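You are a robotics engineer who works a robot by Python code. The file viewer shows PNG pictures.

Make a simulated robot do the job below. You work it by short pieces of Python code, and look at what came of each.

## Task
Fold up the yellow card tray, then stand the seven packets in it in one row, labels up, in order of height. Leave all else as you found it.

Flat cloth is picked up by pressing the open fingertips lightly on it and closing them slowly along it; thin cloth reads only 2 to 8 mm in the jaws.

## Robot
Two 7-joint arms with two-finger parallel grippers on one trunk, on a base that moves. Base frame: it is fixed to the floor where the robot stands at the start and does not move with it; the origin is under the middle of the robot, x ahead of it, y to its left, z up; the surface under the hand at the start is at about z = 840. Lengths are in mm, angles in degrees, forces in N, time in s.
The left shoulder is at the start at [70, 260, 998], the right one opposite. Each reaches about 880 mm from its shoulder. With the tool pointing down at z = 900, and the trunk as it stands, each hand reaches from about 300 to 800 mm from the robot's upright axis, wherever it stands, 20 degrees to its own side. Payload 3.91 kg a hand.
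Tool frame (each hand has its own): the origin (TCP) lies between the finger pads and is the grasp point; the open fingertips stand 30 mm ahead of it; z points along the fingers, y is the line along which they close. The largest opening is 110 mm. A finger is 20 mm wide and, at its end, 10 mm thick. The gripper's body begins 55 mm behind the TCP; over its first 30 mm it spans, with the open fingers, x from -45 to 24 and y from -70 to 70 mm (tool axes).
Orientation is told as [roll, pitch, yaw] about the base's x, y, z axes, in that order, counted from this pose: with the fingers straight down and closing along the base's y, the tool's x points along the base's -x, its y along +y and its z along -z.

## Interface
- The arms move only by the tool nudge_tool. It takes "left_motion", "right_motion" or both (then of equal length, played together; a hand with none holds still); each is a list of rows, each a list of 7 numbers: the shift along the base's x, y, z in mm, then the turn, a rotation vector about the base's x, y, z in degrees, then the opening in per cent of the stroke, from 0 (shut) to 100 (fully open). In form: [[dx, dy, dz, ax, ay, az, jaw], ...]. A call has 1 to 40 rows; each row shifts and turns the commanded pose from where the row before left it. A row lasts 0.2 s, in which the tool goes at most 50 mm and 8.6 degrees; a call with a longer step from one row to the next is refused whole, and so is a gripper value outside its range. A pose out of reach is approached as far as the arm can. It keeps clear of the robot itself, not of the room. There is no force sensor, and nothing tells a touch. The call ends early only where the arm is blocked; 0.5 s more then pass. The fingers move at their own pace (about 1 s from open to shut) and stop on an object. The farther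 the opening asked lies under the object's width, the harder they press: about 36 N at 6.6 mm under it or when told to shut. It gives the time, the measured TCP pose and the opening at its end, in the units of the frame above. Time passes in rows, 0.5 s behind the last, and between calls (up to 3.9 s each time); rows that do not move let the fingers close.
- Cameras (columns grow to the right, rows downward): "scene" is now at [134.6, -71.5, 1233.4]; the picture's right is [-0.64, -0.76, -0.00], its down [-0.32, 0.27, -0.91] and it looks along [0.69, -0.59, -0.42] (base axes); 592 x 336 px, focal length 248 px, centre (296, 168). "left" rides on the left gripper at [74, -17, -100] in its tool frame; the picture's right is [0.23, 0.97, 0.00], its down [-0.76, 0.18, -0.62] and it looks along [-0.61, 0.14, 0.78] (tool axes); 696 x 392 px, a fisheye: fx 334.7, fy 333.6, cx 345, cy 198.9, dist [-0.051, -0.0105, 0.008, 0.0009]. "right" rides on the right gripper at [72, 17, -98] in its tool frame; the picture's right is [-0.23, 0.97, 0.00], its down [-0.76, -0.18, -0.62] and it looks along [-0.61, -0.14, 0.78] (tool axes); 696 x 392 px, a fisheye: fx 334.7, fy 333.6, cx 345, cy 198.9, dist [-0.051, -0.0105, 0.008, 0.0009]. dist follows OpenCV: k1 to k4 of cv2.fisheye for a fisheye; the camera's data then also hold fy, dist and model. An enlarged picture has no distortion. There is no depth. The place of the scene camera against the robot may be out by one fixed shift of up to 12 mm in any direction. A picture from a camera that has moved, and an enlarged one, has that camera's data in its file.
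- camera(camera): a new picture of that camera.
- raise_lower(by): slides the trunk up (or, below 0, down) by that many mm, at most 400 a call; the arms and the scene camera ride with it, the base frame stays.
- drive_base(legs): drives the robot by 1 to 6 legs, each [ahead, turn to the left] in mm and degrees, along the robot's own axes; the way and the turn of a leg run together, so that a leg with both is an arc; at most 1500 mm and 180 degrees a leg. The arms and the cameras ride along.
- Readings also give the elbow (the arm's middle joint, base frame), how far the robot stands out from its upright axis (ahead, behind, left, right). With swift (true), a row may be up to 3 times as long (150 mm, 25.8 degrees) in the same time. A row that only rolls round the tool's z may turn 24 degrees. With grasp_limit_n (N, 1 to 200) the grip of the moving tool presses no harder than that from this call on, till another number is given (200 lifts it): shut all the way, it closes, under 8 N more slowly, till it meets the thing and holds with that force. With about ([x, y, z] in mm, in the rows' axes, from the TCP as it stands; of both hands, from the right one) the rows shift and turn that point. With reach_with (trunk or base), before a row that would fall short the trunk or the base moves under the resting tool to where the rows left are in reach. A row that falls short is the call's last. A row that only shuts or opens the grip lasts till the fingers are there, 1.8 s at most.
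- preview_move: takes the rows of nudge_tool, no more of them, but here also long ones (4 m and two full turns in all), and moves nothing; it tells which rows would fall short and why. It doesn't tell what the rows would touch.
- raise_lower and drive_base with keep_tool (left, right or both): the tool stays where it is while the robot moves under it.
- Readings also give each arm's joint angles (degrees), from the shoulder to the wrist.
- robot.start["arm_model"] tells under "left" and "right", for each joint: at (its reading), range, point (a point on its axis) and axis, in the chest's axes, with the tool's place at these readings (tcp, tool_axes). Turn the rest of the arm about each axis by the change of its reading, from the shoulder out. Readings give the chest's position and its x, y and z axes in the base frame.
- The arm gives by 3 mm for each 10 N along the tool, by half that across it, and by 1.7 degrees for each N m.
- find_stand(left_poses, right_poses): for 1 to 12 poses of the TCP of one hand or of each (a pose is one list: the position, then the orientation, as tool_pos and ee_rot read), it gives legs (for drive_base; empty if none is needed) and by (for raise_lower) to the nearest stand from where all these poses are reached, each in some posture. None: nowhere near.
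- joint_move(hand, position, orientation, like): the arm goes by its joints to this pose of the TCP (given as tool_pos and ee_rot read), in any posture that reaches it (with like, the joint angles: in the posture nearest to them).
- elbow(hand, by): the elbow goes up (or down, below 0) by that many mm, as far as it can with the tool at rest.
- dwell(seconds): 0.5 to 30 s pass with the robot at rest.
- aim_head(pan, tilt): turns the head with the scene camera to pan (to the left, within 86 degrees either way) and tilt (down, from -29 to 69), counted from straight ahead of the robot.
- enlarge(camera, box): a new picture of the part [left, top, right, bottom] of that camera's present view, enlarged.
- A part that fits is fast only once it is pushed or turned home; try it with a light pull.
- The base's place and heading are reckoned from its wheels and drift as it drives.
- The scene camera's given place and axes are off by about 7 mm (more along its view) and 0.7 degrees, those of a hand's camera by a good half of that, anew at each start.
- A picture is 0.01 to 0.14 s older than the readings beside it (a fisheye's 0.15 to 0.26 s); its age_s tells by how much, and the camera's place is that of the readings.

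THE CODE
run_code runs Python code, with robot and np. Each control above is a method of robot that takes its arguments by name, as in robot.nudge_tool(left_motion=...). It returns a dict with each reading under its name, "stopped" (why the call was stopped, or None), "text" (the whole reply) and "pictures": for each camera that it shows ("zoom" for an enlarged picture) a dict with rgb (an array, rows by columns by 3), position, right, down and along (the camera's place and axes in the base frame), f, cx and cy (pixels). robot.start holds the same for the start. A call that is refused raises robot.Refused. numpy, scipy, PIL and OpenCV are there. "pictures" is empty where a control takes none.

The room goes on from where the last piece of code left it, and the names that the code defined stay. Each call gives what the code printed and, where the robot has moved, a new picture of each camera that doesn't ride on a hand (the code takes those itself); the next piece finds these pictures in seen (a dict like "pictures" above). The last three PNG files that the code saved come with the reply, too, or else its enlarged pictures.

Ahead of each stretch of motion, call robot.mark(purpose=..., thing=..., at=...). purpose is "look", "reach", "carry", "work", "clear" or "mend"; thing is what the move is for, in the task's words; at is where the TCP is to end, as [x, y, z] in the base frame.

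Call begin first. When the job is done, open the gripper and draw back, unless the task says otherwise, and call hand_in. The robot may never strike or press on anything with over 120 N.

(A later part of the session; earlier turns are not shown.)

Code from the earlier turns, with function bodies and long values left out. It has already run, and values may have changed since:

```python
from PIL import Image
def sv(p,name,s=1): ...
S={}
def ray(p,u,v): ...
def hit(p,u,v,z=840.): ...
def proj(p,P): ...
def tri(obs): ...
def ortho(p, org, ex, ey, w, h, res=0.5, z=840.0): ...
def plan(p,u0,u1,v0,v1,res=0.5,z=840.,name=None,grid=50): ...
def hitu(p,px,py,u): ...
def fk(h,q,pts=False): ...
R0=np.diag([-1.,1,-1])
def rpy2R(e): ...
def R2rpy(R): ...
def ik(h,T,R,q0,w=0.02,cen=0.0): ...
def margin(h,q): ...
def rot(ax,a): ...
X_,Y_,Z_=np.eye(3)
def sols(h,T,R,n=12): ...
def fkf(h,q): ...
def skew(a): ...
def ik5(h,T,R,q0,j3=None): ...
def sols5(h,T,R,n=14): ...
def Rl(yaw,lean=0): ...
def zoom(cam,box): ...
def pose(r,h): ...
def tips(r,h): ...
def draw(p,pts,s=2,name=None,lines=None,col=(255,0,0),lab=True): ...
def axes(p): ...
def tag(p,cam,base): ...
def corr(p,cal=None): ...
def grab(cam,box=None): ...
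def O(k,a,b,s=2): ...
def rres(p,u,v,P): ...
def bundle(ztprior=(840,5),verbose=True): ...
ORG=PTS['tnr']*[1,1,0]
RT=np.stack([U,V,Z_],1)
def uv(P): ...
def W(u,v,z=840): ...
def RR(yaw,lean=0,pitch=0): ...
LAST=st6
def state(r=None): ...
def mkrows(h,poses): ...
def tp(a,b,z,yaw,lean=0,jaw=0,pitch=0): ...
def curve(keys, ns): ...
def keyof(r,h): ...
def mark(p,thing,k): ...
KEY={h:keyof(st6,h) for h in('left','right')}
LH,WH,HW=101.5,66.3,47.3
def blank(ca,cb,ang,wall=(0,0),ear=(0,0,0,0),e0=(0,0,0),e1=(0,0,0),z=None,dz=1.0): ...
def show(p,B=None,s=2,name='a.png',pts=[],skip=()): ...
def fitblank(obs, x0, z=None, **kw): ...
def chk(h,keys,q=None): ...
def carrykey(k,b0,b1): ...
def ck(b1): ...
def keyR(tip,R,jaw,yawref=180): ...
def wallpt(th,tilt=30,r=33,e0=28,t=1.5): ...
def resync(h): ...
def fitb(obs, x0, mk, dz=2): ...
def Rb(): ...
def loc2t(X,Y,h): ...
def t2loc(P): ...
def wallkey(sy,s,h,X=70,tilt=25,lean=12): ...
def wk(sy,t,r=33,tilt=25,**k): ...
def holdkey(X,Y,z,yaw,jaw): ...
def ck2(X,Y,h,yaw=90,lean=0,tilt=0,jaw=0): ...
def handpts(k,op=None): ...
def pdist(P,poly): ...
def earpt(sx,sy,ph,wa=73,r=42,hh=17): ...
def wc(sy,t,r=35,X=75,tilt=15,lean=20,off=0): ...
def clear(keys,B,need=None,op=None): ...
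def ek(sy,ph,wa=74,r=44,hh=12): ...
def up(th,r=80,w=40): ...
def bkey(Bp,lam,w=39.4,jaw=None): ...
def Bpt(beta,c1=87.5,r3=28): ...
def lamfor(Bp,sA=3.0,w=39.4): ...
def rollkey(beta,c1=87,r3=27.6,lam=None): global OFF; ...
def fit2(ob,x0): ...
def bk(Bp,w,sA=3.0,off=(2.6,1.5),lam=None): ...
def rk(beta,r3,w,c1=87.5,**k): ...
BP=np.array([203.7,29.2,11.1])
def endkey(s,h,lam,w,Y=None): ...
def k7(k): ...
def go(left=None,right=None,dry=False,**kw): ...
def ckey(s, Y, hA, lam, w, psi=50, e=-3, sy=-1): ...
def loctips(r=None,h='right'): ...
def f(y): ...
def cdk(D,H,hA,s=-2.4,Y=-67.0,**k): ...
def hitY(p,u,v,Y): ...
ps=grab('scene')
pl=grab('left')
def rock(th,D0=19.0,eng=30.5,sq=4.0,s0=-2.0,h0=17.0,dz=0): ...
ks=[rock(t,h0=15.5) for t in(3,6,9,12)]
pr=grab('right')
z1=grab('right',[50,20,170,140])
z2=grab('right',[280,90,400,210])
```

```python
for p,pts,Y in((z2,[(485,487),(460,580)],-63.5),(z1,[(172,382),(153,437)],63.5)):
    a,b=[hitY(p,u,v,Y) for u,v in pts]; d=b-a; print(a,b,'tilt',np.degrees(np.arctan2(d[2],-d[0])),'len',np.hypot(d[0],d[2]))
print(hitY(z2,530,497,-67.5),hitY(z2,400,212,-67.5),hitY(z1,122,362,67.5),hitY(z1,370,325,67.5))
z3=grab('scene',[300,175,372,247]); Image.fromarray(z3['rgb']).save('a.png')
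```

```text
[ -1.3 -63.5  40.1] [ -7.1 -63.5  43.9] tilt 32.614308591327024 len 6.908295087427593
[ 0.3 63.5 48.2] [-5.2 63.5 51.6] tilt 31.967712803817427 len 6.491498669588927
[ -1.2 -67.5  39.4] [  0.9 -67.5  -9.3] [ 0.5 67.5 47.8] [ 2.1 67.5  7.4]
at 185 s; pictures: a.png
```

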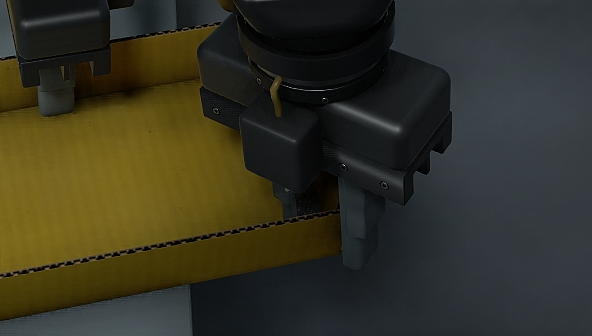

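```python
for k,v in S.items():
    try: print(k,v.get('cam'),v['rgb'].shape,round(v['f']),uv(v['position']).round())
    except Exception as e: print(k,type(v))
z4=grab('scene',[212,195,272,255]); Image.fromarray(z4['rgb']).resize((1184,672),Image.LANCZOS).save('a.png')
```

```text
s0 None (336, 592, 3) 248 [-392.  563. 1233.]
s1 None (336, 592, 3) 248 [-401.  655. 1220.]
z1 None (336, 592, 3) 833 [-401.  655. 1220.]
s2 None (336, 592, 3) 248 [-398.  584. 1502.]
r2 None (392, 696, 3) 335 [ -76.  213. 1479.]
l2 None (392, 696, 3) 335 [-105.  709. 1482.]
zr2 None (696, 696, 3) 1129 [ -76.  213. 1479.]
zs2 None (336, 592, 3) 1388 [-398.  584. 1502.]
zl2 None (696, 696, 3) 1170 [-105.  709. 1482.]
zs2p None (336, 592, 3) 617 [-398.  584. 1502.]
s3 None (336, 592, 3) 248 [-394.  554. 1566.]
zf3 None (336, 592, 3) 1190 [-394.  554. 1566.]
r3 None (392, 696, 3) 335 [ -76.  213. 1479.]
s4 None (336, 592, 3) 248 [-427.  608. 1466.]
s5 None (336, 592, 3) 248 [-460.  521. 1487.]
r5 None (392, 696, 3) 335 [  30.  425. 1278.]
s6 scene (336, 592, 3) 248 [-168.   53. 1376.]
l6 left (392, 696, 3) 335 [ 140.   32. 1363.]
r6 right (392, 696, 3) 335 [ 184. -279. 1160.]
z6l scene (336, 592, 3) 1223 [-168.   53. 1376.]
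z6r scene (336, 592, 3) 1276 [-168.   53. 1376.]
z6b scene (336, 592, 3) 889 [-168.   53. 1376.]
zl6 left (696, 696, 3) 793 [ 140.   32. 1363.]
zl6f left (696, 696, 3) 629 [ 140.   32. 1363.]
zr6f right (696, 696, 3) 629 [ 184. -279. 1160.]
l7 left (392, 696, 3) 335 [ 402.  225. 1062.]
z7 scene (336, 592, 3) 833 [-168.   53. 1376.]
z8 scene (336, 592, 3) 1666 [-169.   53. 1375.]
z9 scene (336, 592, 3) 641 [-168.   53. 1374.]
z10 scene (336, 592, 3) 641 [-169.   53. 1374.]
z11 scene (336, 592, 3) 1041 [-169.   53. 1377.]
zr11 right (696, 696, 3) 1042 [ 390. -133.  822.]
zr12 right (696, 696, 3) 1042 [ 387. -137.  821.]
z13 scene (336, 592, 3) 611 [-168.   53. 1375.]
l13 left (392, 696, 3) 335 [171. 143. 997.]
z14 scene (336, 592, 3) 520 [-169.   53. 1377.]
r14 right (392, 696, 3) 335 [  82. -238.  995.]
z15 scene (336, 592, 3) 595 [-169.   53. 1376.]
r15 right (696, 696, 3) 506 [  72. -145.  923.]
z16 scene (336, 592, 3) 595 [-169.   53. 1376.]
l16 left (696, 696, 3) 547 [173. 138. 974.]
zr16 right (696, 696, 3) 376 [ 126. -145.  991.]
z17 scene (336, 592, 3) 595 [-170.   53. 1375.]
l17 left (696, 696, 3) 547 [171. 138. 974.]
z18 scene (336, 592, 3) 595 [-170.   53. 1375.]
l18 left (696, 696, 3) 547 [171. 138. 974.]
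z19 scene (336, 592, 3) 595 [-170.   53. 1374.]
l19 left (696, 696, 3) 547 [171. 138. 974.]
z20 scene (336, 592, 3) 595 [-172.   52. 1378.]
r20 right (696, 696, 3) 376 [ 196. -167.  963.]
l20 left (392, 696, 3) 335 [265.  97. 974.]
z20b scene (336, 592, 3) 1514 [-172.   53. 1378.]
z21 scene (336, 592, 3) 595 [-170.   53. 1378.]
r21 right (696, 696, 3) 376 [ 144. -176.  971.]
z22 scene (336, 592, 3) 595 [-170.   53. 1376.]
r22 right (696, 696, 3) 386 [ 316. -142.  921.]
z23 scene (336, 592, 3) 595 [-171.   53. 1376.]
z24 scene (336, 592, 3) 595 [-170.   53. 1376.]
z25 scene (336, 592, 3) 757 [-168.   53. 1374.]
r25 right (696, 696, 3) 405 [ 255. -148.  988.]
z26 scene (336, 592, 3) 694 [-168.   53. 1374.]
l26 left (392, 696, 3) 335 [267.  94. 974.]
z27 scene (336, 592, 3) 694 [-171.   53. 1374.]
z28 scene (336, 592, 3) 694 [-172.   53. 1375.]
z29 scene (336, 592, 3) 694 [-171.   53. 1377.]
z30 scene (336, 592, 3) 757 [-171.   53. 1376.]
r30 right (696, 696, 3) 405 [ 254. -145.  964.]
z31 scene (336, 592, 3) 1514 [-171.   53. 1375.]
z32 scene (336, 592, 3) 757 [-171.   53. 1374.]
l32 left (696, 696, 3) 162 [267.  94. 973.]
z33 scene (336, 592, 3) 1041 [-171.   53. 1378.]
z34 scene (336, 592, 3) 757 [-171.   53. 1373.]
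r34 right (696, 696, 3) 405 [ 217. -234.  962.]
z35 scene (336, 592, 3) 641 [-171.   53. 1375.]
z36 scene (336, 592, 3) 925 [-171.   53. 1375.]
r36 right (696, 696, 3) 705 [ 320. -187.  874.]
l36 left (392, 696, 3) 335 [261. 118. 974.]
z37 scene (336, 592, 3) 925 [-171.   53. 1385.]
r37 right (696, 696, 3) 705 [ 309. -140.  972.]
l37 left (392, 696, 3) 335 [261. 118. 974.]
z37b scene (336, 592, 3) 2082 [-171.   53. 1385.]
z38 scene (336, 592, 3) 925 [-171.   53. 1385.]
l38 left (392, 696, 3) 335 [261. 118. 974.]
z39 scene (336, 592, 3) 1190 [-171.   53. 1384.]
l39 left (392, 696, 3) 335 [261. 118. 974.]
l39z left (696, 696, 3) 162 [261. 118. 974.]
r39 right (696, 696, 3) 568 [ 309. -139.  978.]
z40 scene (336, 592, 3) 1190 [-171.   53. 1384.]
l40 left (392, 696, 3) 335 [261. 118. 974.]
z41 scene (336, 592, 3) 1190 [-170.   52. 1384.]
l41 left (392, 696, 3) 335 [261. 118. 974.]
z42 scene (336, 592, 3) 1190 [-171.   53. 1385.]
l42 left (392, 696, 3) 335 [261. 118. 974.]
z43 scene (336, 592, 3) 1190 [-173.   53. 1386.]
l43 left (392, 696, 3) 335 [260. 118. 974.]
z44 scene (336, 592, 3) 694 [-170.   52. 1385.]
l44 left (392, 696, 3) 335 [261. 117. 974.]
l45 left (392, 696, 3) 335 [239. 141. 979.]
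z45 scene (336, 592, 3) 694 [-171.   53. 1387.]
z46 scene (336, 592, 3) 1190 [-171.   52. 1383.]
r46 right (696, 696, 3) 568 [ 329. -131.  963.]
z47 scene (336, 592, 3) 1190 [-174.   53. 1387.]
r47 right (696, 696, 3) 568 [323. -94. 996.]
z47b scene (336, 592, 3) 2776 [-174.   53. 1387.]
r47b right (696, 696, 3) 2596 [323. -94. 996.]
z48 scene (336, 592, 3) 925 [-171.   53. 1383.]
r48 right (696, 696, 3) 405 [ 176. -217.  982.]
z49 scene (336, 592, 3) 1110 [-171.   52. 1383.]
r49 right (696, 696, 3) 998 [ 173. -176.  988.]
z49w scene (336, 592, 3) 694 [-171.   52. 1383.]
z50 scene (336, 592, 3) 1110 [-171.   53. 1387.]
r50 right (696, 696, 3) 899 [ 200. -140.  996.]
z51 scene (336, 592, 3) 1110 [-171.   52. 1387.]
r51 right (696, 696, 3) 913 [ 211. -126.  991.]
z52 scene (336, 592, 3) 1110 [-172.   53. 1387.]
r52 right (696, 696, 3) 913 [ 205. -132.  989.]
r52b right (696, 696, 3) 2596 [ 205. -132.  989.]
r52c right (392, 696, 3) 335 [ 205. -132.  989.]
l52 left (696, 696, 3) 162 [228. 142. 975.]
r_before right (696, 696, 3) 291 [ 205. -132.  989.]
at 185 s; pictures: a.png
```

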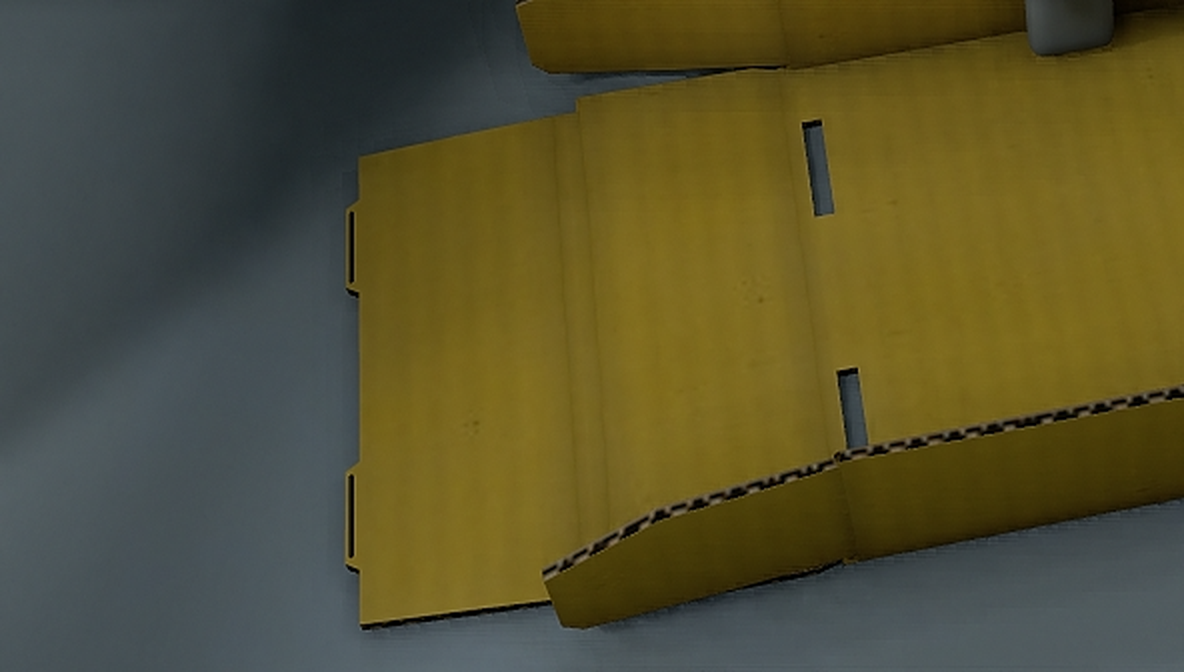

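```python
def body(k,h,op=None):
    T,R,j=tp(*k); sg=-1 if h=='left' else 1
    P=[handpts(k,op)]
    cam=np.array([(74+x,sg*17+y,-108+z) for x in(-18,0,22) for y in(-20,0,20) for z in(-20,0,16)]+[(x,sg*10,-125) for x in(35,45,55)])
    cyl=np.array([(r*np.cos(t),r*np.sin(t),z) for z,r in((-110,42),(-135,42),(-160,48),(-190,58),(-220,52),(-240,35)) for t in np.linspace(0,2*np.pi,16,endpoint=False)])
    return np.vstack(P+[T+cam@R.T,T+cyl@R.T])
def hh(kl,kr): return np.linalg.norm(body(kl,'left')[:,None]-body(kr,'right')[None],axis=2).min()
def withBP(bp,f):
    global BP
    old=BP; BP=list(bp)
    try: return f()
    finally: BP=old
BP0=list(BP); BPa=[160,104,180]
def carrykey(bp,lift,jaw=14):
    k=withBP(bp,lambda:cdk(22.5,0,18.5+lift,s=-2.0)); k[5]=jaw/1.1; return k
fr=np.linspace(0,1,8)
ks=[carrykey(np.array(BP0)+(np.array(BPa)-BP0)*f,10) for f in fr]
chk('right',ks)
kr=carrykey(BPa,0); print(kr)
print('now',hh(KEY['left'],KEY['right']))
res=[]
for yaw in(100,130,160,180,200,230,270,310):
    for pitch in(0,10,20,30):
        for lean in(0,10):
            for a in (125,135):
                R=rot(Y_,-pitch)@rot(X_,lean)@rot(Z_,yaw)@R0
                k=keyR(np.array([a,104+101.5-6,842+51]),R,0,yaw); res.append((round(hh(k,kr)),yaw,pitch,lean,a,uv(tp(*k)[0]).round().tolist()))
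for x in res:
    if x[0]>22 and x[2]<=20: print(x)
```

```text
r [162, -71, 870, 141, 0, 13, 0] q [105, 16, -118, 109, -63, 6, 41] e 0.0 m 21.0 elbow [ 120. -280. 1268.] wrist [ 162.  -71. 1090.]
  r [200, -68, 870, 165, 0, 13, 0] q [104, 14, -118, 100, -64, 9, 10] e 0.0 m 20.0 elbow [ 123. -270. 1264.] wrist [ 200.  -68. 1090.]
  r [238, -47, 870, 189, 0, 13, 0] q [103, 9, -119, 88, -64, 14, -20] e 0.0 m 20.0 elbow [ 128. -239. 1257.] wrist [ 238.  -47. 1090.]
  r [268, -9, 870, 213, 0, 13, 0] q [101, 2, -119, 75, -65, 18, -49] e 0.0 m 19.0 elbow [ 131. -189. 1248.] wrist [ 268.   -9. 1090.]
  r [283, 42, 870, 238, 0, 13, 0] q [100, -7, -120, 61, -66, 23, -76] e 0.0 m 16.0 elbow [ 125. -129. 1235.] wrist [ 283.   42. 1090.]
  r [280, 98, 870, 262, 0, 13, 0] q [98, -17, -123, 50, -67, 29, -101] e 0.0 m 6.0 elbow [ 108.  -69. 1223.] wrist [ 280.   98. 1090.]
  r [258, 151, 870, 286, 0, 13, 0] q [97, -23, -121, 45, -68, 28, -123] e 3.7 m 0.0 elbow [  91.  -31. 1215.] wrist [ 255.  146. 1091.]
  r [220, 194, 870, 310, 0, 13, 0] q [93, -23, -103, 48, -78, 11, -147] e 11.9 m 0.0 elbow [  90.  -28. 1195.] wrist [ 212.  178. 1090.]
[220.3 194.  860.5 310.   -0.   12.7   0. ]
now 16.683761683915037
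(23, 130, 20, 10, 125, [115.0, 194.0, 921.0])
at 185 s; pictures: none, as the robot has not moved
```

```python
BPa=[160,104,90]
ks=[carrykey(np.array(BP0)+(np.array(BPa)-BP0)*f,10) for f in np.linspace(0,1,4)]
chk('right',ks)
kr=carrykey(BPa,0); print(kr)
def presskey(bp,Y,h,yaw,lean,tin,s=-5.0,jaw=0):
    # lowest edge of the shut fingertips over the bridge; lean: towards +Y, tin: towards the inside
    def f():
        R=Rb()@rot(Y_,lean)@rot(X_,-tin)@rot(Z_,yaw)@R0
        tip=loc2t(LH+s,Y,h); c=np.array([R@np.array([x,y,0]) for x in(-10,10) for y in(-10,10)]); c=c[np.argsort(c[:,2])[:2]].mean(0)
        return keyR(tip-c,R,jaw,yaw+BP[2])
    return withBP(bp,f)
for yaw in(0,30,60,90,120,140,160,180):
    out=[]
    for lean in(20,25,30,35):
        for tin in(0,10):
            k=presskey(BPa,40,50,yaw,lean,tin); out.append(f'{lean}/{tin}:{hh(k,kr):.0f}')
    print(yaw+90,out)
for yaw in(0,90,140,180):
    k=presskey(BPa,40,50,yaw,25,5); chk('left',[k]); print(uv(body(k,'left')).max(0) if False else ((body(k,'left')-ORG)@RT).max(0))
```

```text
r [162, -71, 870, 141, 0, 13, 0] q [105, 16, -118, 109, -63, 6, 41] e 0.0 m 21.0 elbow [ 120. -280. 1268.] wrist [ 162.  -71. 1090.]
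  r [196, -54, 870, 167, 0, 13, 0] q [104, 12, -118, 100, -63, 10, 10] e 0.0 m 21.0 elbow [ 125. -258. 1264.] wrist [ 196.  -54. 1090.]
  r [229, -15, 870, 194, 0, 13, 0] q [103, 5, -118, 87, -64, 14, -21] e 0.0 m 20.0 elbow [ 129. -212. 1258.] wrist [ 229.  -15. 1090.]
  r [250, 44, 870, 220, 0, 13, 0] q [101, -4, -118, 73, -65, 19, -50] e 0.0 m 19.0 elbow [ 126. -147. 1246.] wrist [ 250.   44. 1090.]
[250.   43.7 860.5 220.   -0.   12.7   0. ]
90 ['20/0:5', '20/10:4', '25/0:9', '25/10:9', '30/0:22', '30/10:22', '35/0:36', '35/10:36']
120 ['20/0:10', '20/10:18', '25/0:14', '25/10:22', '30/0:21', '30/10:27', '35/0:29', '35/10:33']
150 ['20/0:2', '20/10:5', '25/0:4', '25/10:6', '30/0:10', '30/10:10', '35/0:19', '35/10:11']
180 ['20/0:4', '20/10:6', '25/0:4', '25/10:1', '30/0:11', '30/10:6', '35/0:19', '35/10:13']
210 ['20/0:14', '20/10:14', '25/0:21', '25/10:23', '30/0:28', '30/10:32', '35/0:36', '35/10:39']
230 ['20/0:18', '20/10:18', '25/0:24', '25/10:24', '30/0:31', '30/10:31', '35/0:40', '35/10:40']
250 ['20/0:18', '20/10:25', '25/0:25', '25/10:23', '30/0:33', '30/10:30', '35/0:41', '35/10:37']
270 ['20/0:19', '20/10:14', '25/0:25', '25/10:19', '30/0:32', '30/10:27', '35/0:40', '35/10:35']
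  l [256, 135, 896, 90, -25, 0, -5] q [93, 26, -101, 93, -55, 7, -110] e 0.0 m 29.0 elbow [ 101.  454. 1202.] wrist [ 237.  228. 1095.]
[ 318.8  287.3 1154.8]
  l [256, 135, 896, 180, -25, 0, -5] q [93, 26, -101, 93, -55, 7, -20] e 0.0 m 29.0 elbow [ 101.  454. 1202.] wrist [ 237.  228. 1095.]
[ 341.5  287.3 1154.8]
  l [264, 138, 895, 230, -25, 0, -5] q [93, 26, -101, 91, -55, 8, 29] e 0.0 m 29.0 elbow [ 102.  453. 1201.] wrist [ 245.  231. 1094.]
[ 325.5  294.4 1154.1]
  l [256, 135, 896, 270, -25, 0, -5] q [93, 26, -101, 93, -55, 7, 70] e 0.0 m 29.0 elbow [ 101.  454. 1202.] wrist [ 237.  228. 1095.]
[ 318.8  288.6 1154.8]
at 185 s; pictures: none, as the robot has not moved
```

```python
SHEET=np.vstack([np.linspace([66,383,841],[225,365,1103],30),np.linspace([225,365,1103],[225,815,1103],45),np.linspace([66,815,841],[225,815,1103],30),np.linspace([254,364,841],[225,365,1103],20)])
def armclr(h,keys,q=None,pr=True):
    q=np.array(LAST[h+'_joint angles']) if q is None else q
    C=np.array(LAST['chest position']); A=np.array(LAST['chest axes']).T; out=[]
    for k in keys:
        T,R,_=tp(*k); q,e=ik5(h,A.T@(T-C),A.T@R,q); P=fkf(h,q)[2]
        el,wr=uv(A@P[3]+C),uv(A@P[5]+C); seg=np.linspace(el,wr,30)
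        d=np.linalg.norm(seg[:,None]-SHEET[None],axis=2).min(); Q=(body(k,h)-ORG)@RT
        d2=np.linalg.norm(Q[:,None]-SHEET[None],axis=2).min()
        out.append((round(d),round(d2),round(e,1),round(margin(h,q).min())))
    if pr: print('forearm axis to sheet, hand to sheet, ik err, margin:',out)
    return out
for bp in([160,104,90],[130,75,90],[130,70,80],[140,60,75],[160,50,60]):
    kr=carrykey(bp,0); k=presskey(bp,40,50,180,30,6,s=-8); print(bp,k.round(),round(hh(k,kr))); armclr('left',[k]); chk('left',[k]); chk('right',[kr])
```

```text
[160, 104, 90] [254. 135. 897. 270. -30.   0.  -6.] 27
forearm axis to sheet, hand to sheet, ik err, margin: [(60, 60, np.float64(0.0), 31)]
  l [254, 135, 897, 270, -30, 0, -6] q [90, 30, -97, 96, -53, 6, 68] e 0.0 m 31.0 elbow [  91.  477. 1182.] wrist [ 230.  245. 1086.]
  r [250, 44, 860, 220, 0, 13, 0] q [100, -4, -118, 72, -65, 18, -51] e 0.0 m 19.0 elbow [ 127. -147. 1238.] wrist [ 250.   44. 1080.]
[130, 75, 90] [224. 106. 897. 270. -30.   0.  -6.] 27
forearm axis to sheet, hand to sheet, ik err, margin: [(83, 92, np.float64(0.0), 31)]
  l [224, 106, 897, 270, -30, 0, -6] q [89, 28, -97, 102, -53, 1, 75] e 0.0 m 31.0 elbow [  96.  466. 1181.] wrist [ 200.  216. 1086.]
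  r [220, 15, 860, 220, 0, 13, 0] q [101, 2, -117, 86, -64, 14, -45] e 0.0 m 20.0 elbow [ 130. -186. 1249.] wrist [ 220.   15. 1080.]
[130, 70, 80] [228.  85. 897. 261. -31.   0.  -1.] 27
forearm axis to sheet, hand to sheet, ik err, margin: [(82, 109, np.float64(0.0), 31)]
  l [228, 85, 897, 261, -31, 0, -1] q [90, 24, -98, 95, -53, 8, 64] e 0.0 m 31.0 elbow [ 107.  440. 1184.] wrist [ 224.  196. 1086.]
  r [208, -5, 860, 210, 0, 13, 0] q [102, 5, -117, 91, -63, 12, -33] e 0.0 m 21.0 elbow [ 130. -208. 1252.] wrist [ 208.   -5. 1080.]
[140, 60, 75] [238.  66. 897. 257. -31.   0.   2.] 27
forearm axis to sheet, hand to sheet, ik err, margin: [(86, 128, np.float64(0.0), 30)]
  l [238, 66, 897, 257, -31, 0, 2] q [91, 19, -99, 88, -54, 13, 58] e 0.0 m 30.0 elbow [ 115.  413. 1187.] wrist [ 245.  178. 1086.]
  r [211, -22, 860, 205, 0, 13, 0] q [102, 7, -118, 92, -63, 11, -30] e 0.0 m 21.0 elbow [ 130. -223. 1252.] wrist [ 211.  -21. 1080.]
[160, 50, 60] [257.  30. 897. 244. -29.   0.   9.] 27
forearm axis to sheet, hand to sheet, ik err, margin: [(115, 177, np.float64(0.0), 29)]
  l [257, 30, 897, 244, -29, 0, 9] q [93, 8, -103, 70, -55, 28, 40] e 0.0 m 29.0 elbow [ 128.  341. 1199.] wrist [ 291.  137. 1086.]
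  r [208, -47, 860, 190, 0, 13, 0] q [102, 11, -118, 96, -64, 10, -15] e 0.0 m 20.0 elbow [ 128. -248. 1254.] wrist [ 208.  -47. 1080.]
at 185 s; pictures: none, as the robot has not moved
```

```python
BPa=[140,65,75]
kl0=KEY['left'].copy()
def K(k,**d):
    k=np.array(k,float).copy()
    for n,v in d.items():
        i=dict(a=0,b=1,z=2,yaw=3,lean=4,jaw=5,pitch=6)[n.lstrip('d') if n!='d' else n]
        k[i]=k[i]+v if n.startswith('d') else v
    return k
hov=presskey(BPa,40,66,180,30,6,s=-8); hi=K(hov,dz=14,db=12)
R1=[rock(8,h0=16),rock(4,h0=17),carrykey(BP0,-0.5)]; L1=[kl0,kl0,K(kl0,z=841)]
la=K(kl0,z=846,jaw=20,da=1.5,db=2)
L2=[K(la,z=843),la]+curve([la,K(la,z=900),K(hi,jaw=0,dz=4,dlean=14,db=8)],[3,3]); R2=[R1[-1]]*len(L2)
f=(1-np.cos(np.linspace(0,np.pi,13)[1:]))/2*0.5+np.linspace(0,1,13)[1:]*0.5
R3=[carrykey(np.array(BP0)+(np.array(BPa)-BP0)*x,5*min(1,x*6,(1-x)*6)) for x in f]
L3=curve([L2[-1],hi,hov],[8,4])
Ls,Rs=L1+L2+L3,R1+R2+R3
print([round(hh(a,b)) for a,b in zip(Ls,Rs)]); armclr('left',Ls[::3])
go(left=Ls,right=Rs,dry=True)
```

```text
[24, 34, 42, 43, 42, 40, 47, 42, 48, 72, 88, 91, 94, 93, 90, 84, 74, 64, 55, 46, 39, 34, 28]
forearm axis to sheet, hand to sheet, ik err, margin: [(185, 199, np.float64(0.0), 17), (187, 197, np.float64(0.0), 17), (206, 197, np.float64(0.0), 17), (183, 164, np.float64(0.0), 23), (127, 121, np.float64(0.0), 27), (103, 113, np.float64(0.0), 29), (94, 112, np.float64(0.0), 30), (93, 120, np.float64(0.0), 30)]
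left rows 25 max step 20.8 max turn 7.1
right rows 25 max step 9.3 max turn 6.8
every row is in reach
at 185 s; pictures: scene
```

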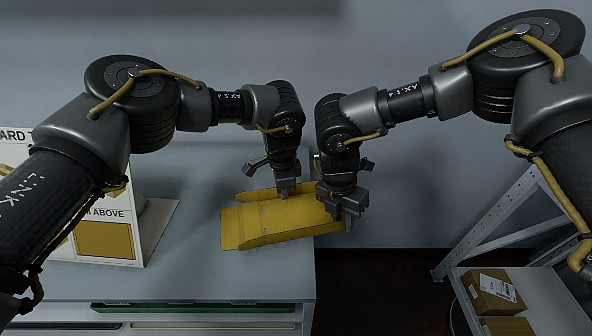

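```python
mark('clear','yellow card tray: let go of the far wall',L2[-1])
r=go(left=L1+L2,right=R1+R2); state(); loctips()
z=grab('scene',[215,165,375,255]); Image.fromarray(z['rgb']).resize((1184,672),Image.LANCZOS).save('a.png')
pr=grab('right'); Image.fromarray(pr['rgb']).resize((1392,784),Image.LANCZOS).save('b.png')
pl=grab('left'); Image.fromarray(pl['rgb']).resize((1392,784),Image.LANCZOS).save('c.png')
```

```text
left: tip [237.8  92.2 929.3] yaw/pitch/lean [-102.9    1.8  -16.7] err [-0.6  1.2 -1.8] rerr [-0.2  0.2 -0. ] open 0.1 q [104, 13, -108, 89, -58, 19, 66] elbow [ 118.  377. 1263.]
right: tip [162.  -72.2 862.2] yaw/pitch/lean [141.2  -0.1   0.1] err [ 0.1 -1.5  2.2] rerr [ 0.1 -0.1  0.1] open 15.9 q [105, 16, -119, 110, -62, 5, 42] elbow [ 124. -279. 1264.]
t 188.7 chest [-313.9   50.7 1185.9] stopped None
0 [-22.8 -60.8  20.2]
1 [ -7.5 -47.9  20.2]
2 [-12.6 -73.   20.2]
3 [  2.7 -60.1  20.2]
at 189 s; pictures: scene, a.png, b.png, c.png
```

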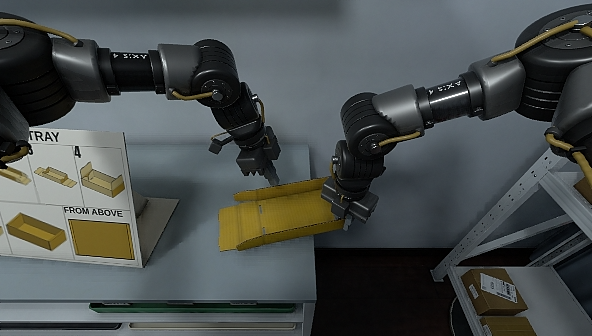

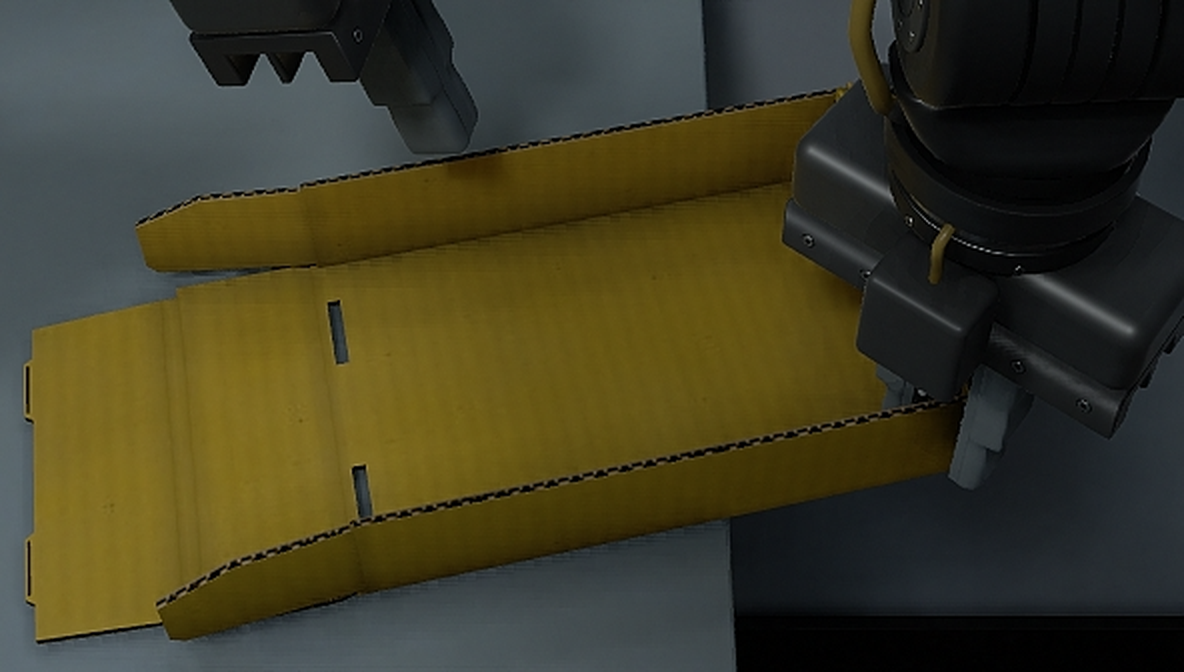

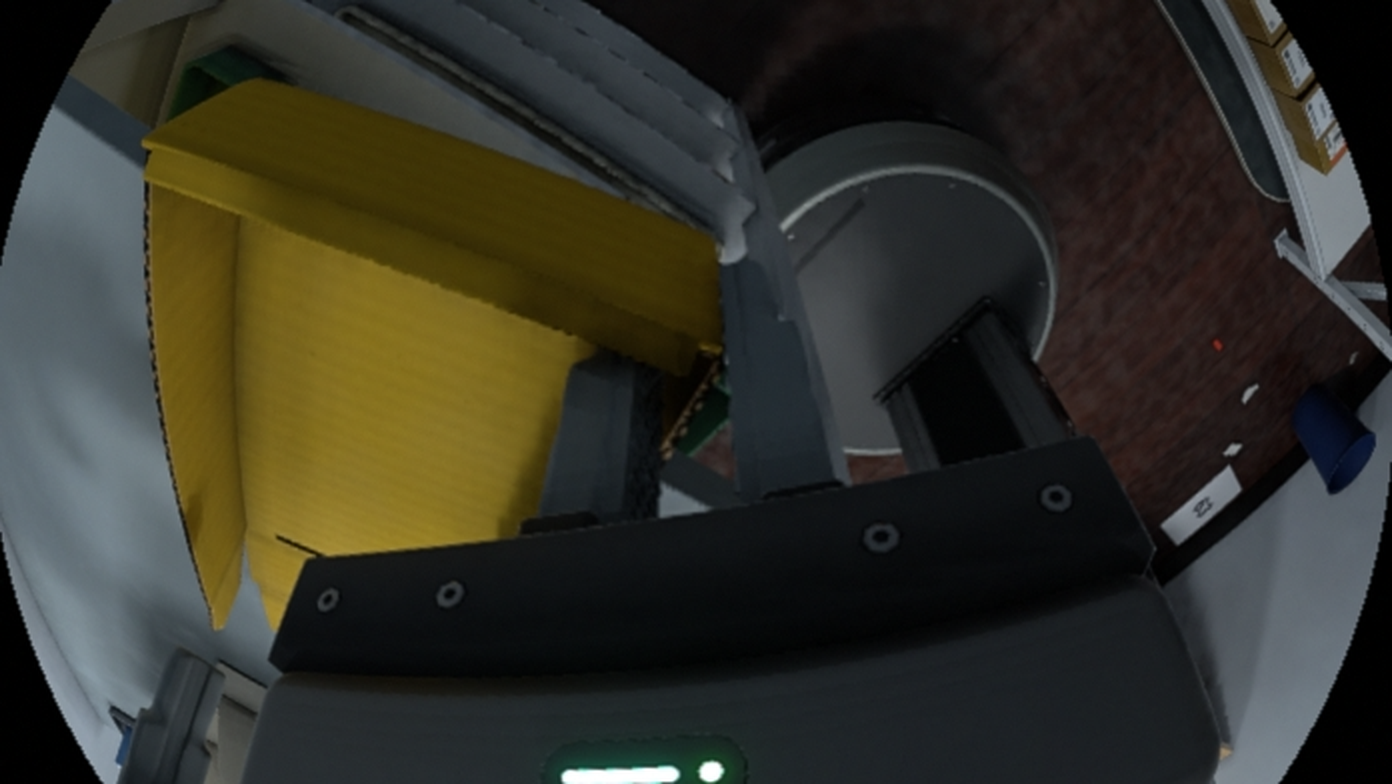

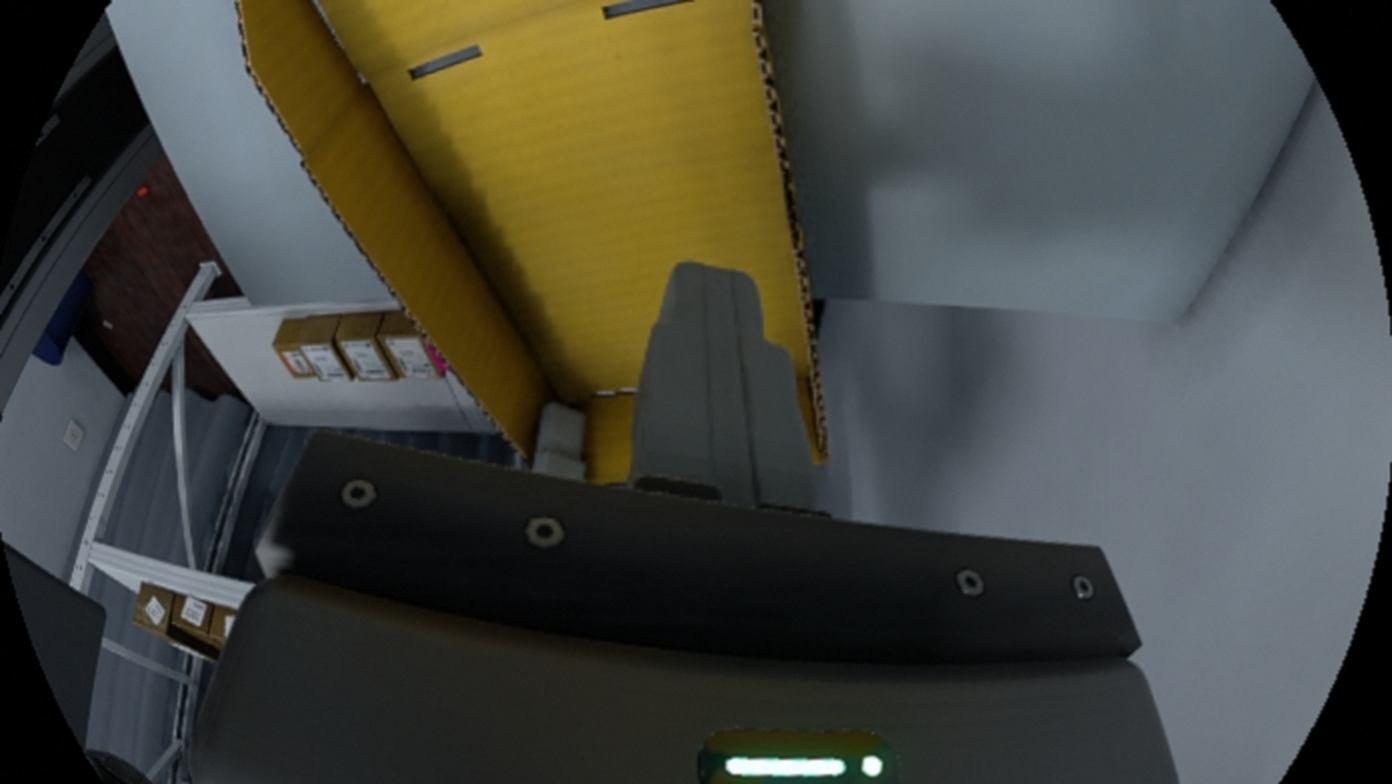

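```python
z1=grab('left',[265,165,345,245]); Image.fromarray(z1['rgb']).save('a.png')
z2=grab('right',[290,100,400,210]); Image.fromarray(z2['rgb']).save('b.png')
z3=grab('right',[50,20,170,140]); Image.fromarray(z3['rgb']).save('c.png')
```

```text
at 189 s; pictures: a.png, b.png, c.png
```

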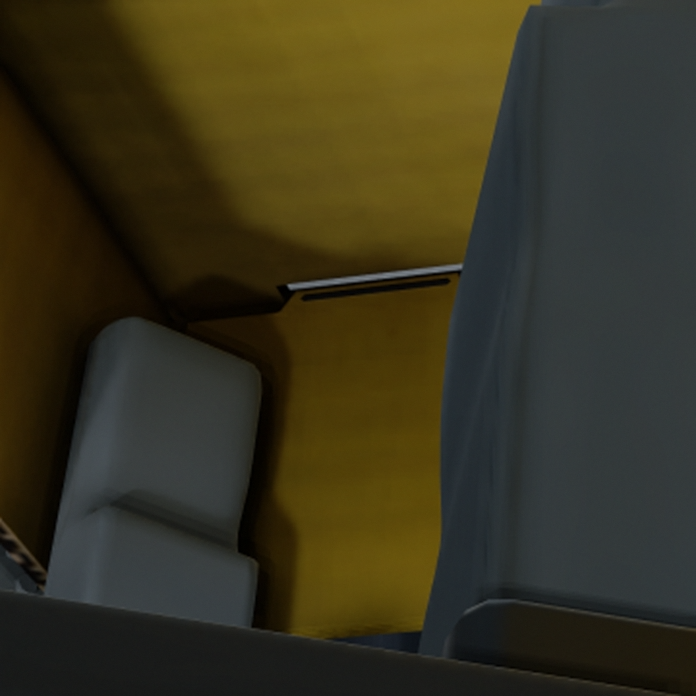

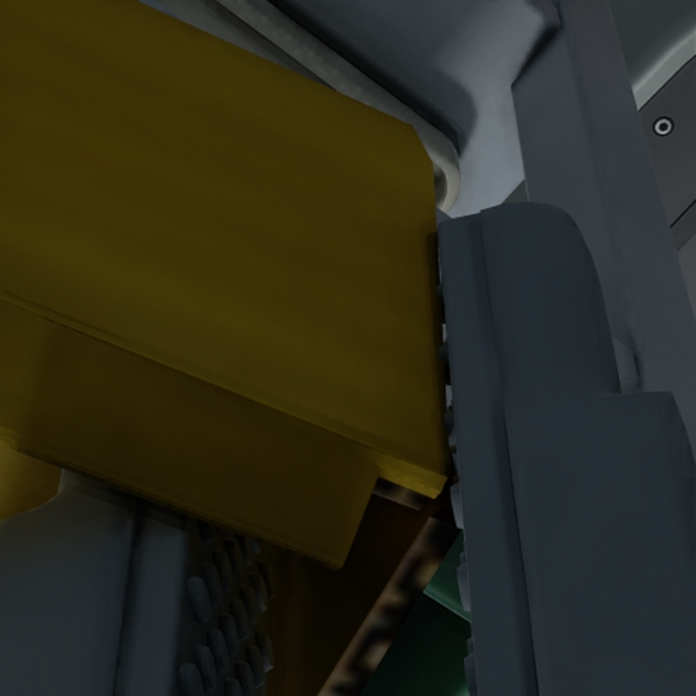

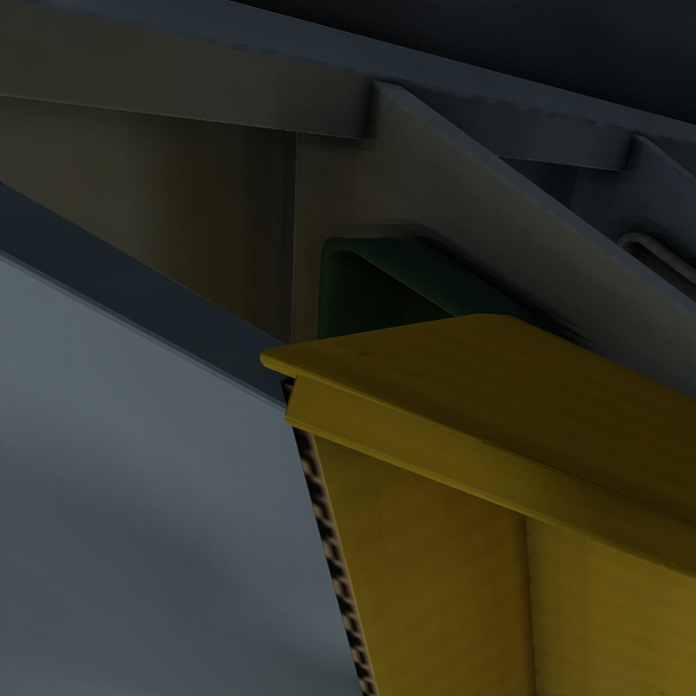

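```python
R3=[K(k,jaw=12/1.1) for k in R3]
mark('carry','yellow card tray',R3[-1])
r=go(left=L3,right=R3); state(); BP=list(BPa); loctips()
z=grab('scene',[230,165,390,300]); Image.fromarray(z['rgb']).resize((1184,672),Image.LANCZOS).save('a.png'); S['z60']=z
pr=grab('right'); Image.fromarray(pr['rgb']).resize((1392,784),Image.LANCZOS).save('b.png')
pl=grab('left'); Image.fromarray(pl['rgb']).resize((1392,784),Image.LANCZOS).save('c.png')
```

```text
left: tip [237.6  72.5 911.9] yaw/pitch/lean [-103.     2.   -30.6] err [-0.7  1.5 -1.1] rerr [-0.1  0.3 -0.2] open 0.1 q [97, 20, -106, 91, -47, 17, 63] elbow [ 118.  417. 1218.]
right: tip [212.3 -17.2 863. ] yaw/pitch/lean [-155.2    0.1    0.2] err [ 1.1 -0.7  2.5] rerr [ 0.2  0.1 -0.2] open 14.9 q [107, 4, -126, 94, -55, 15, -25] elbow [ 126. -208. 1279.]
t 191.5 chest [-313.9   50.8 1186.1] stopped None
0 [-22.8 -61.4  21. ]
1 [ -7.5 -48.5  21. ]
2 [-13.3 -72.8  21. ]
3 [  2.1 -60.   21. ]
at 192 s; pictures: scene, a.png, b.png, c.png
```

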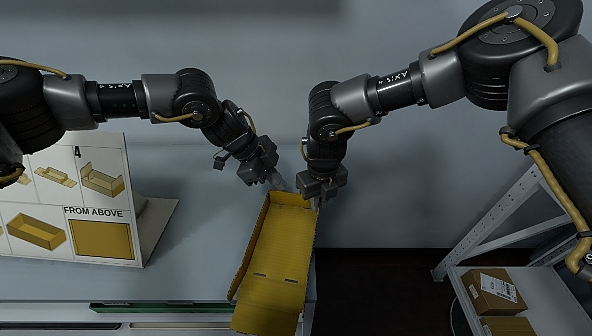

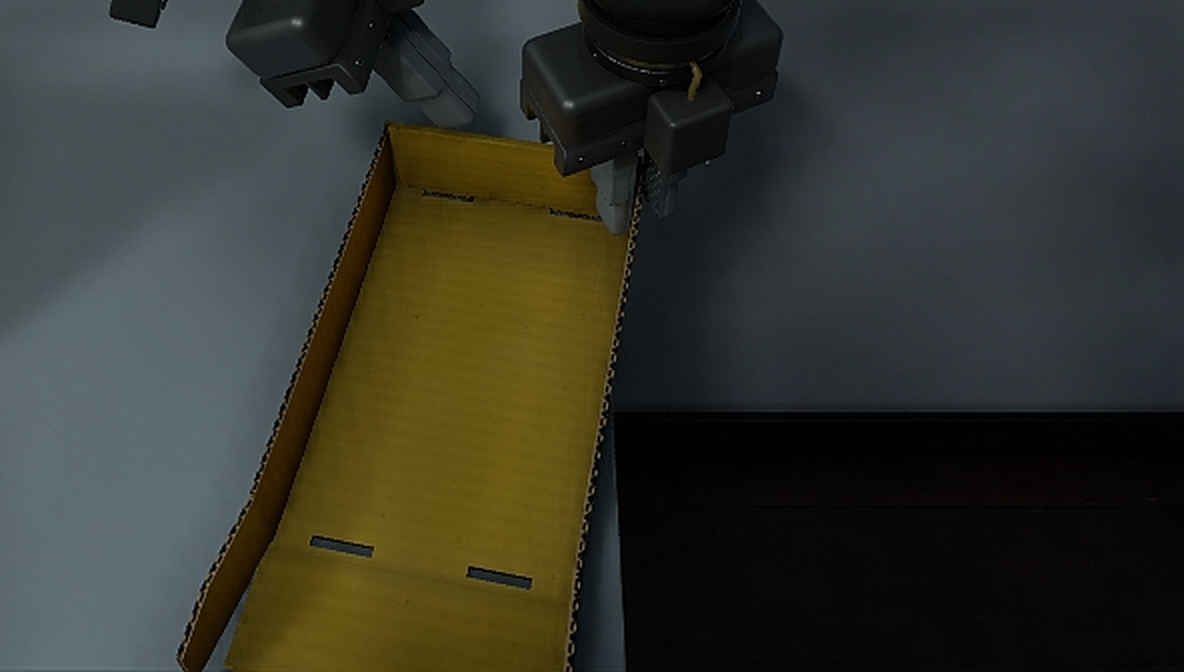

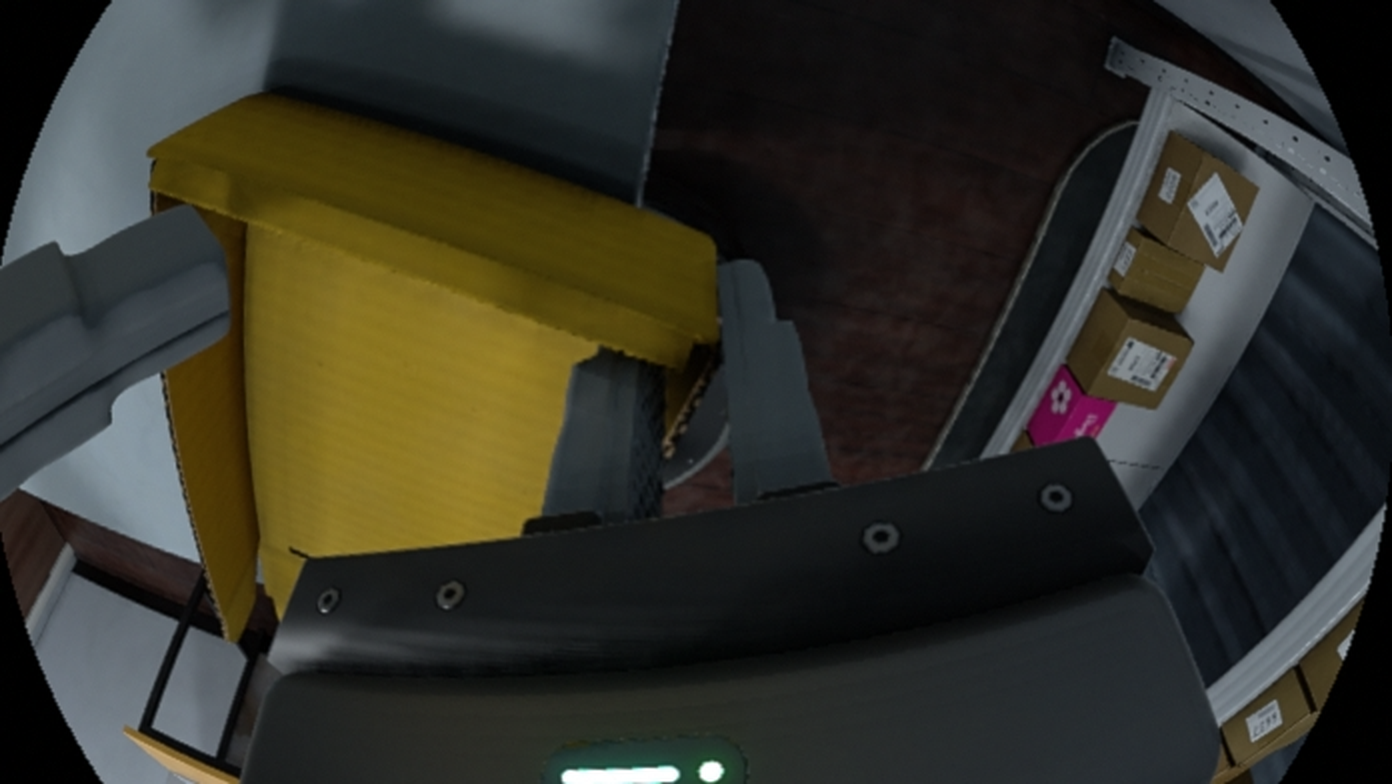

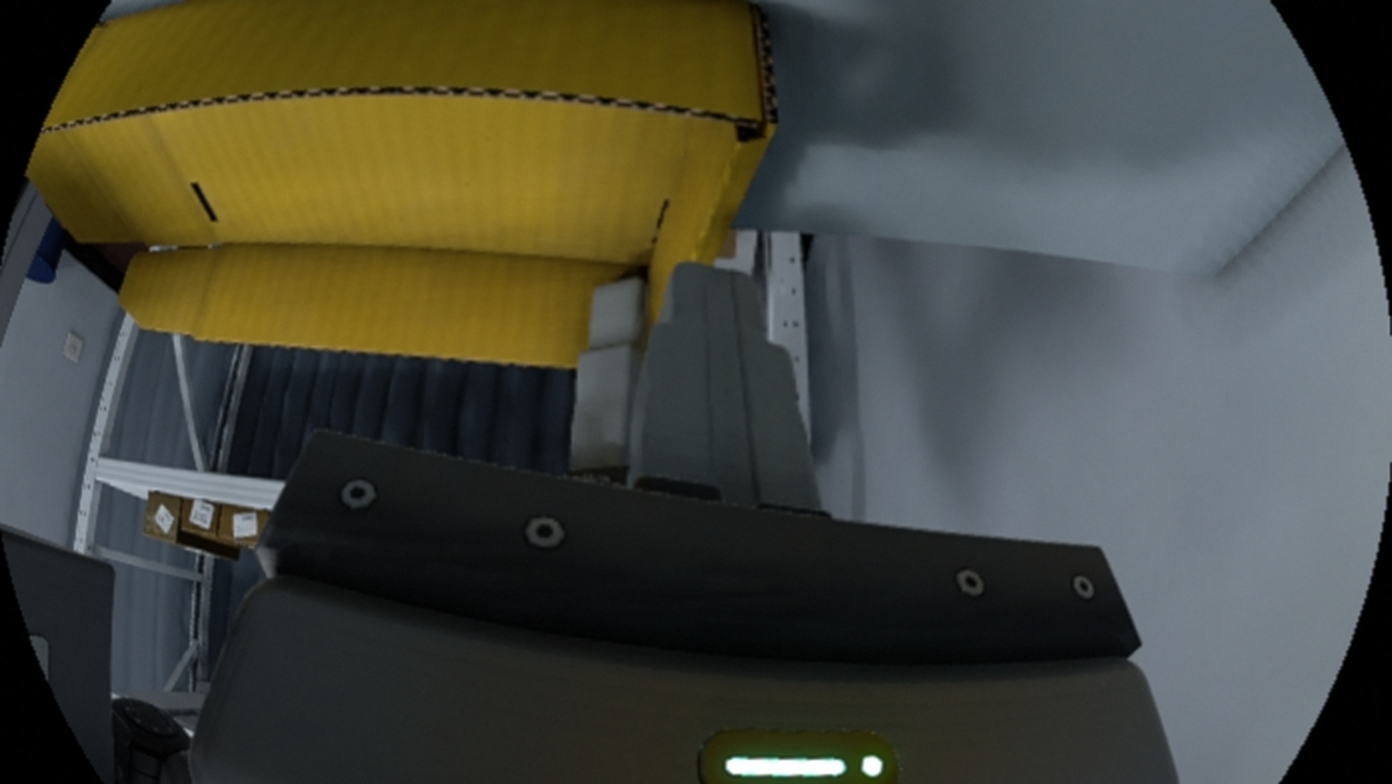

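```python
z1=grab('left',[310,0,420,150]); Image.fromarray(z1['rgb']).save('a.png')
z=grab('scene',[255,175,325,225]); Image.fromarray(z['rgb']).resize((1184,672),Image.LANCZOS).save('b.png')
B=blank(*BP,wall=(90,88),ear=(90,90,-5,-5),e0=(90,58,122),dz=2)
show(S['z60'],B,2,'c.png',tips(LAST,'left'))
```

```text
at 192 s; pictures: a.png, b.png, c.png
```

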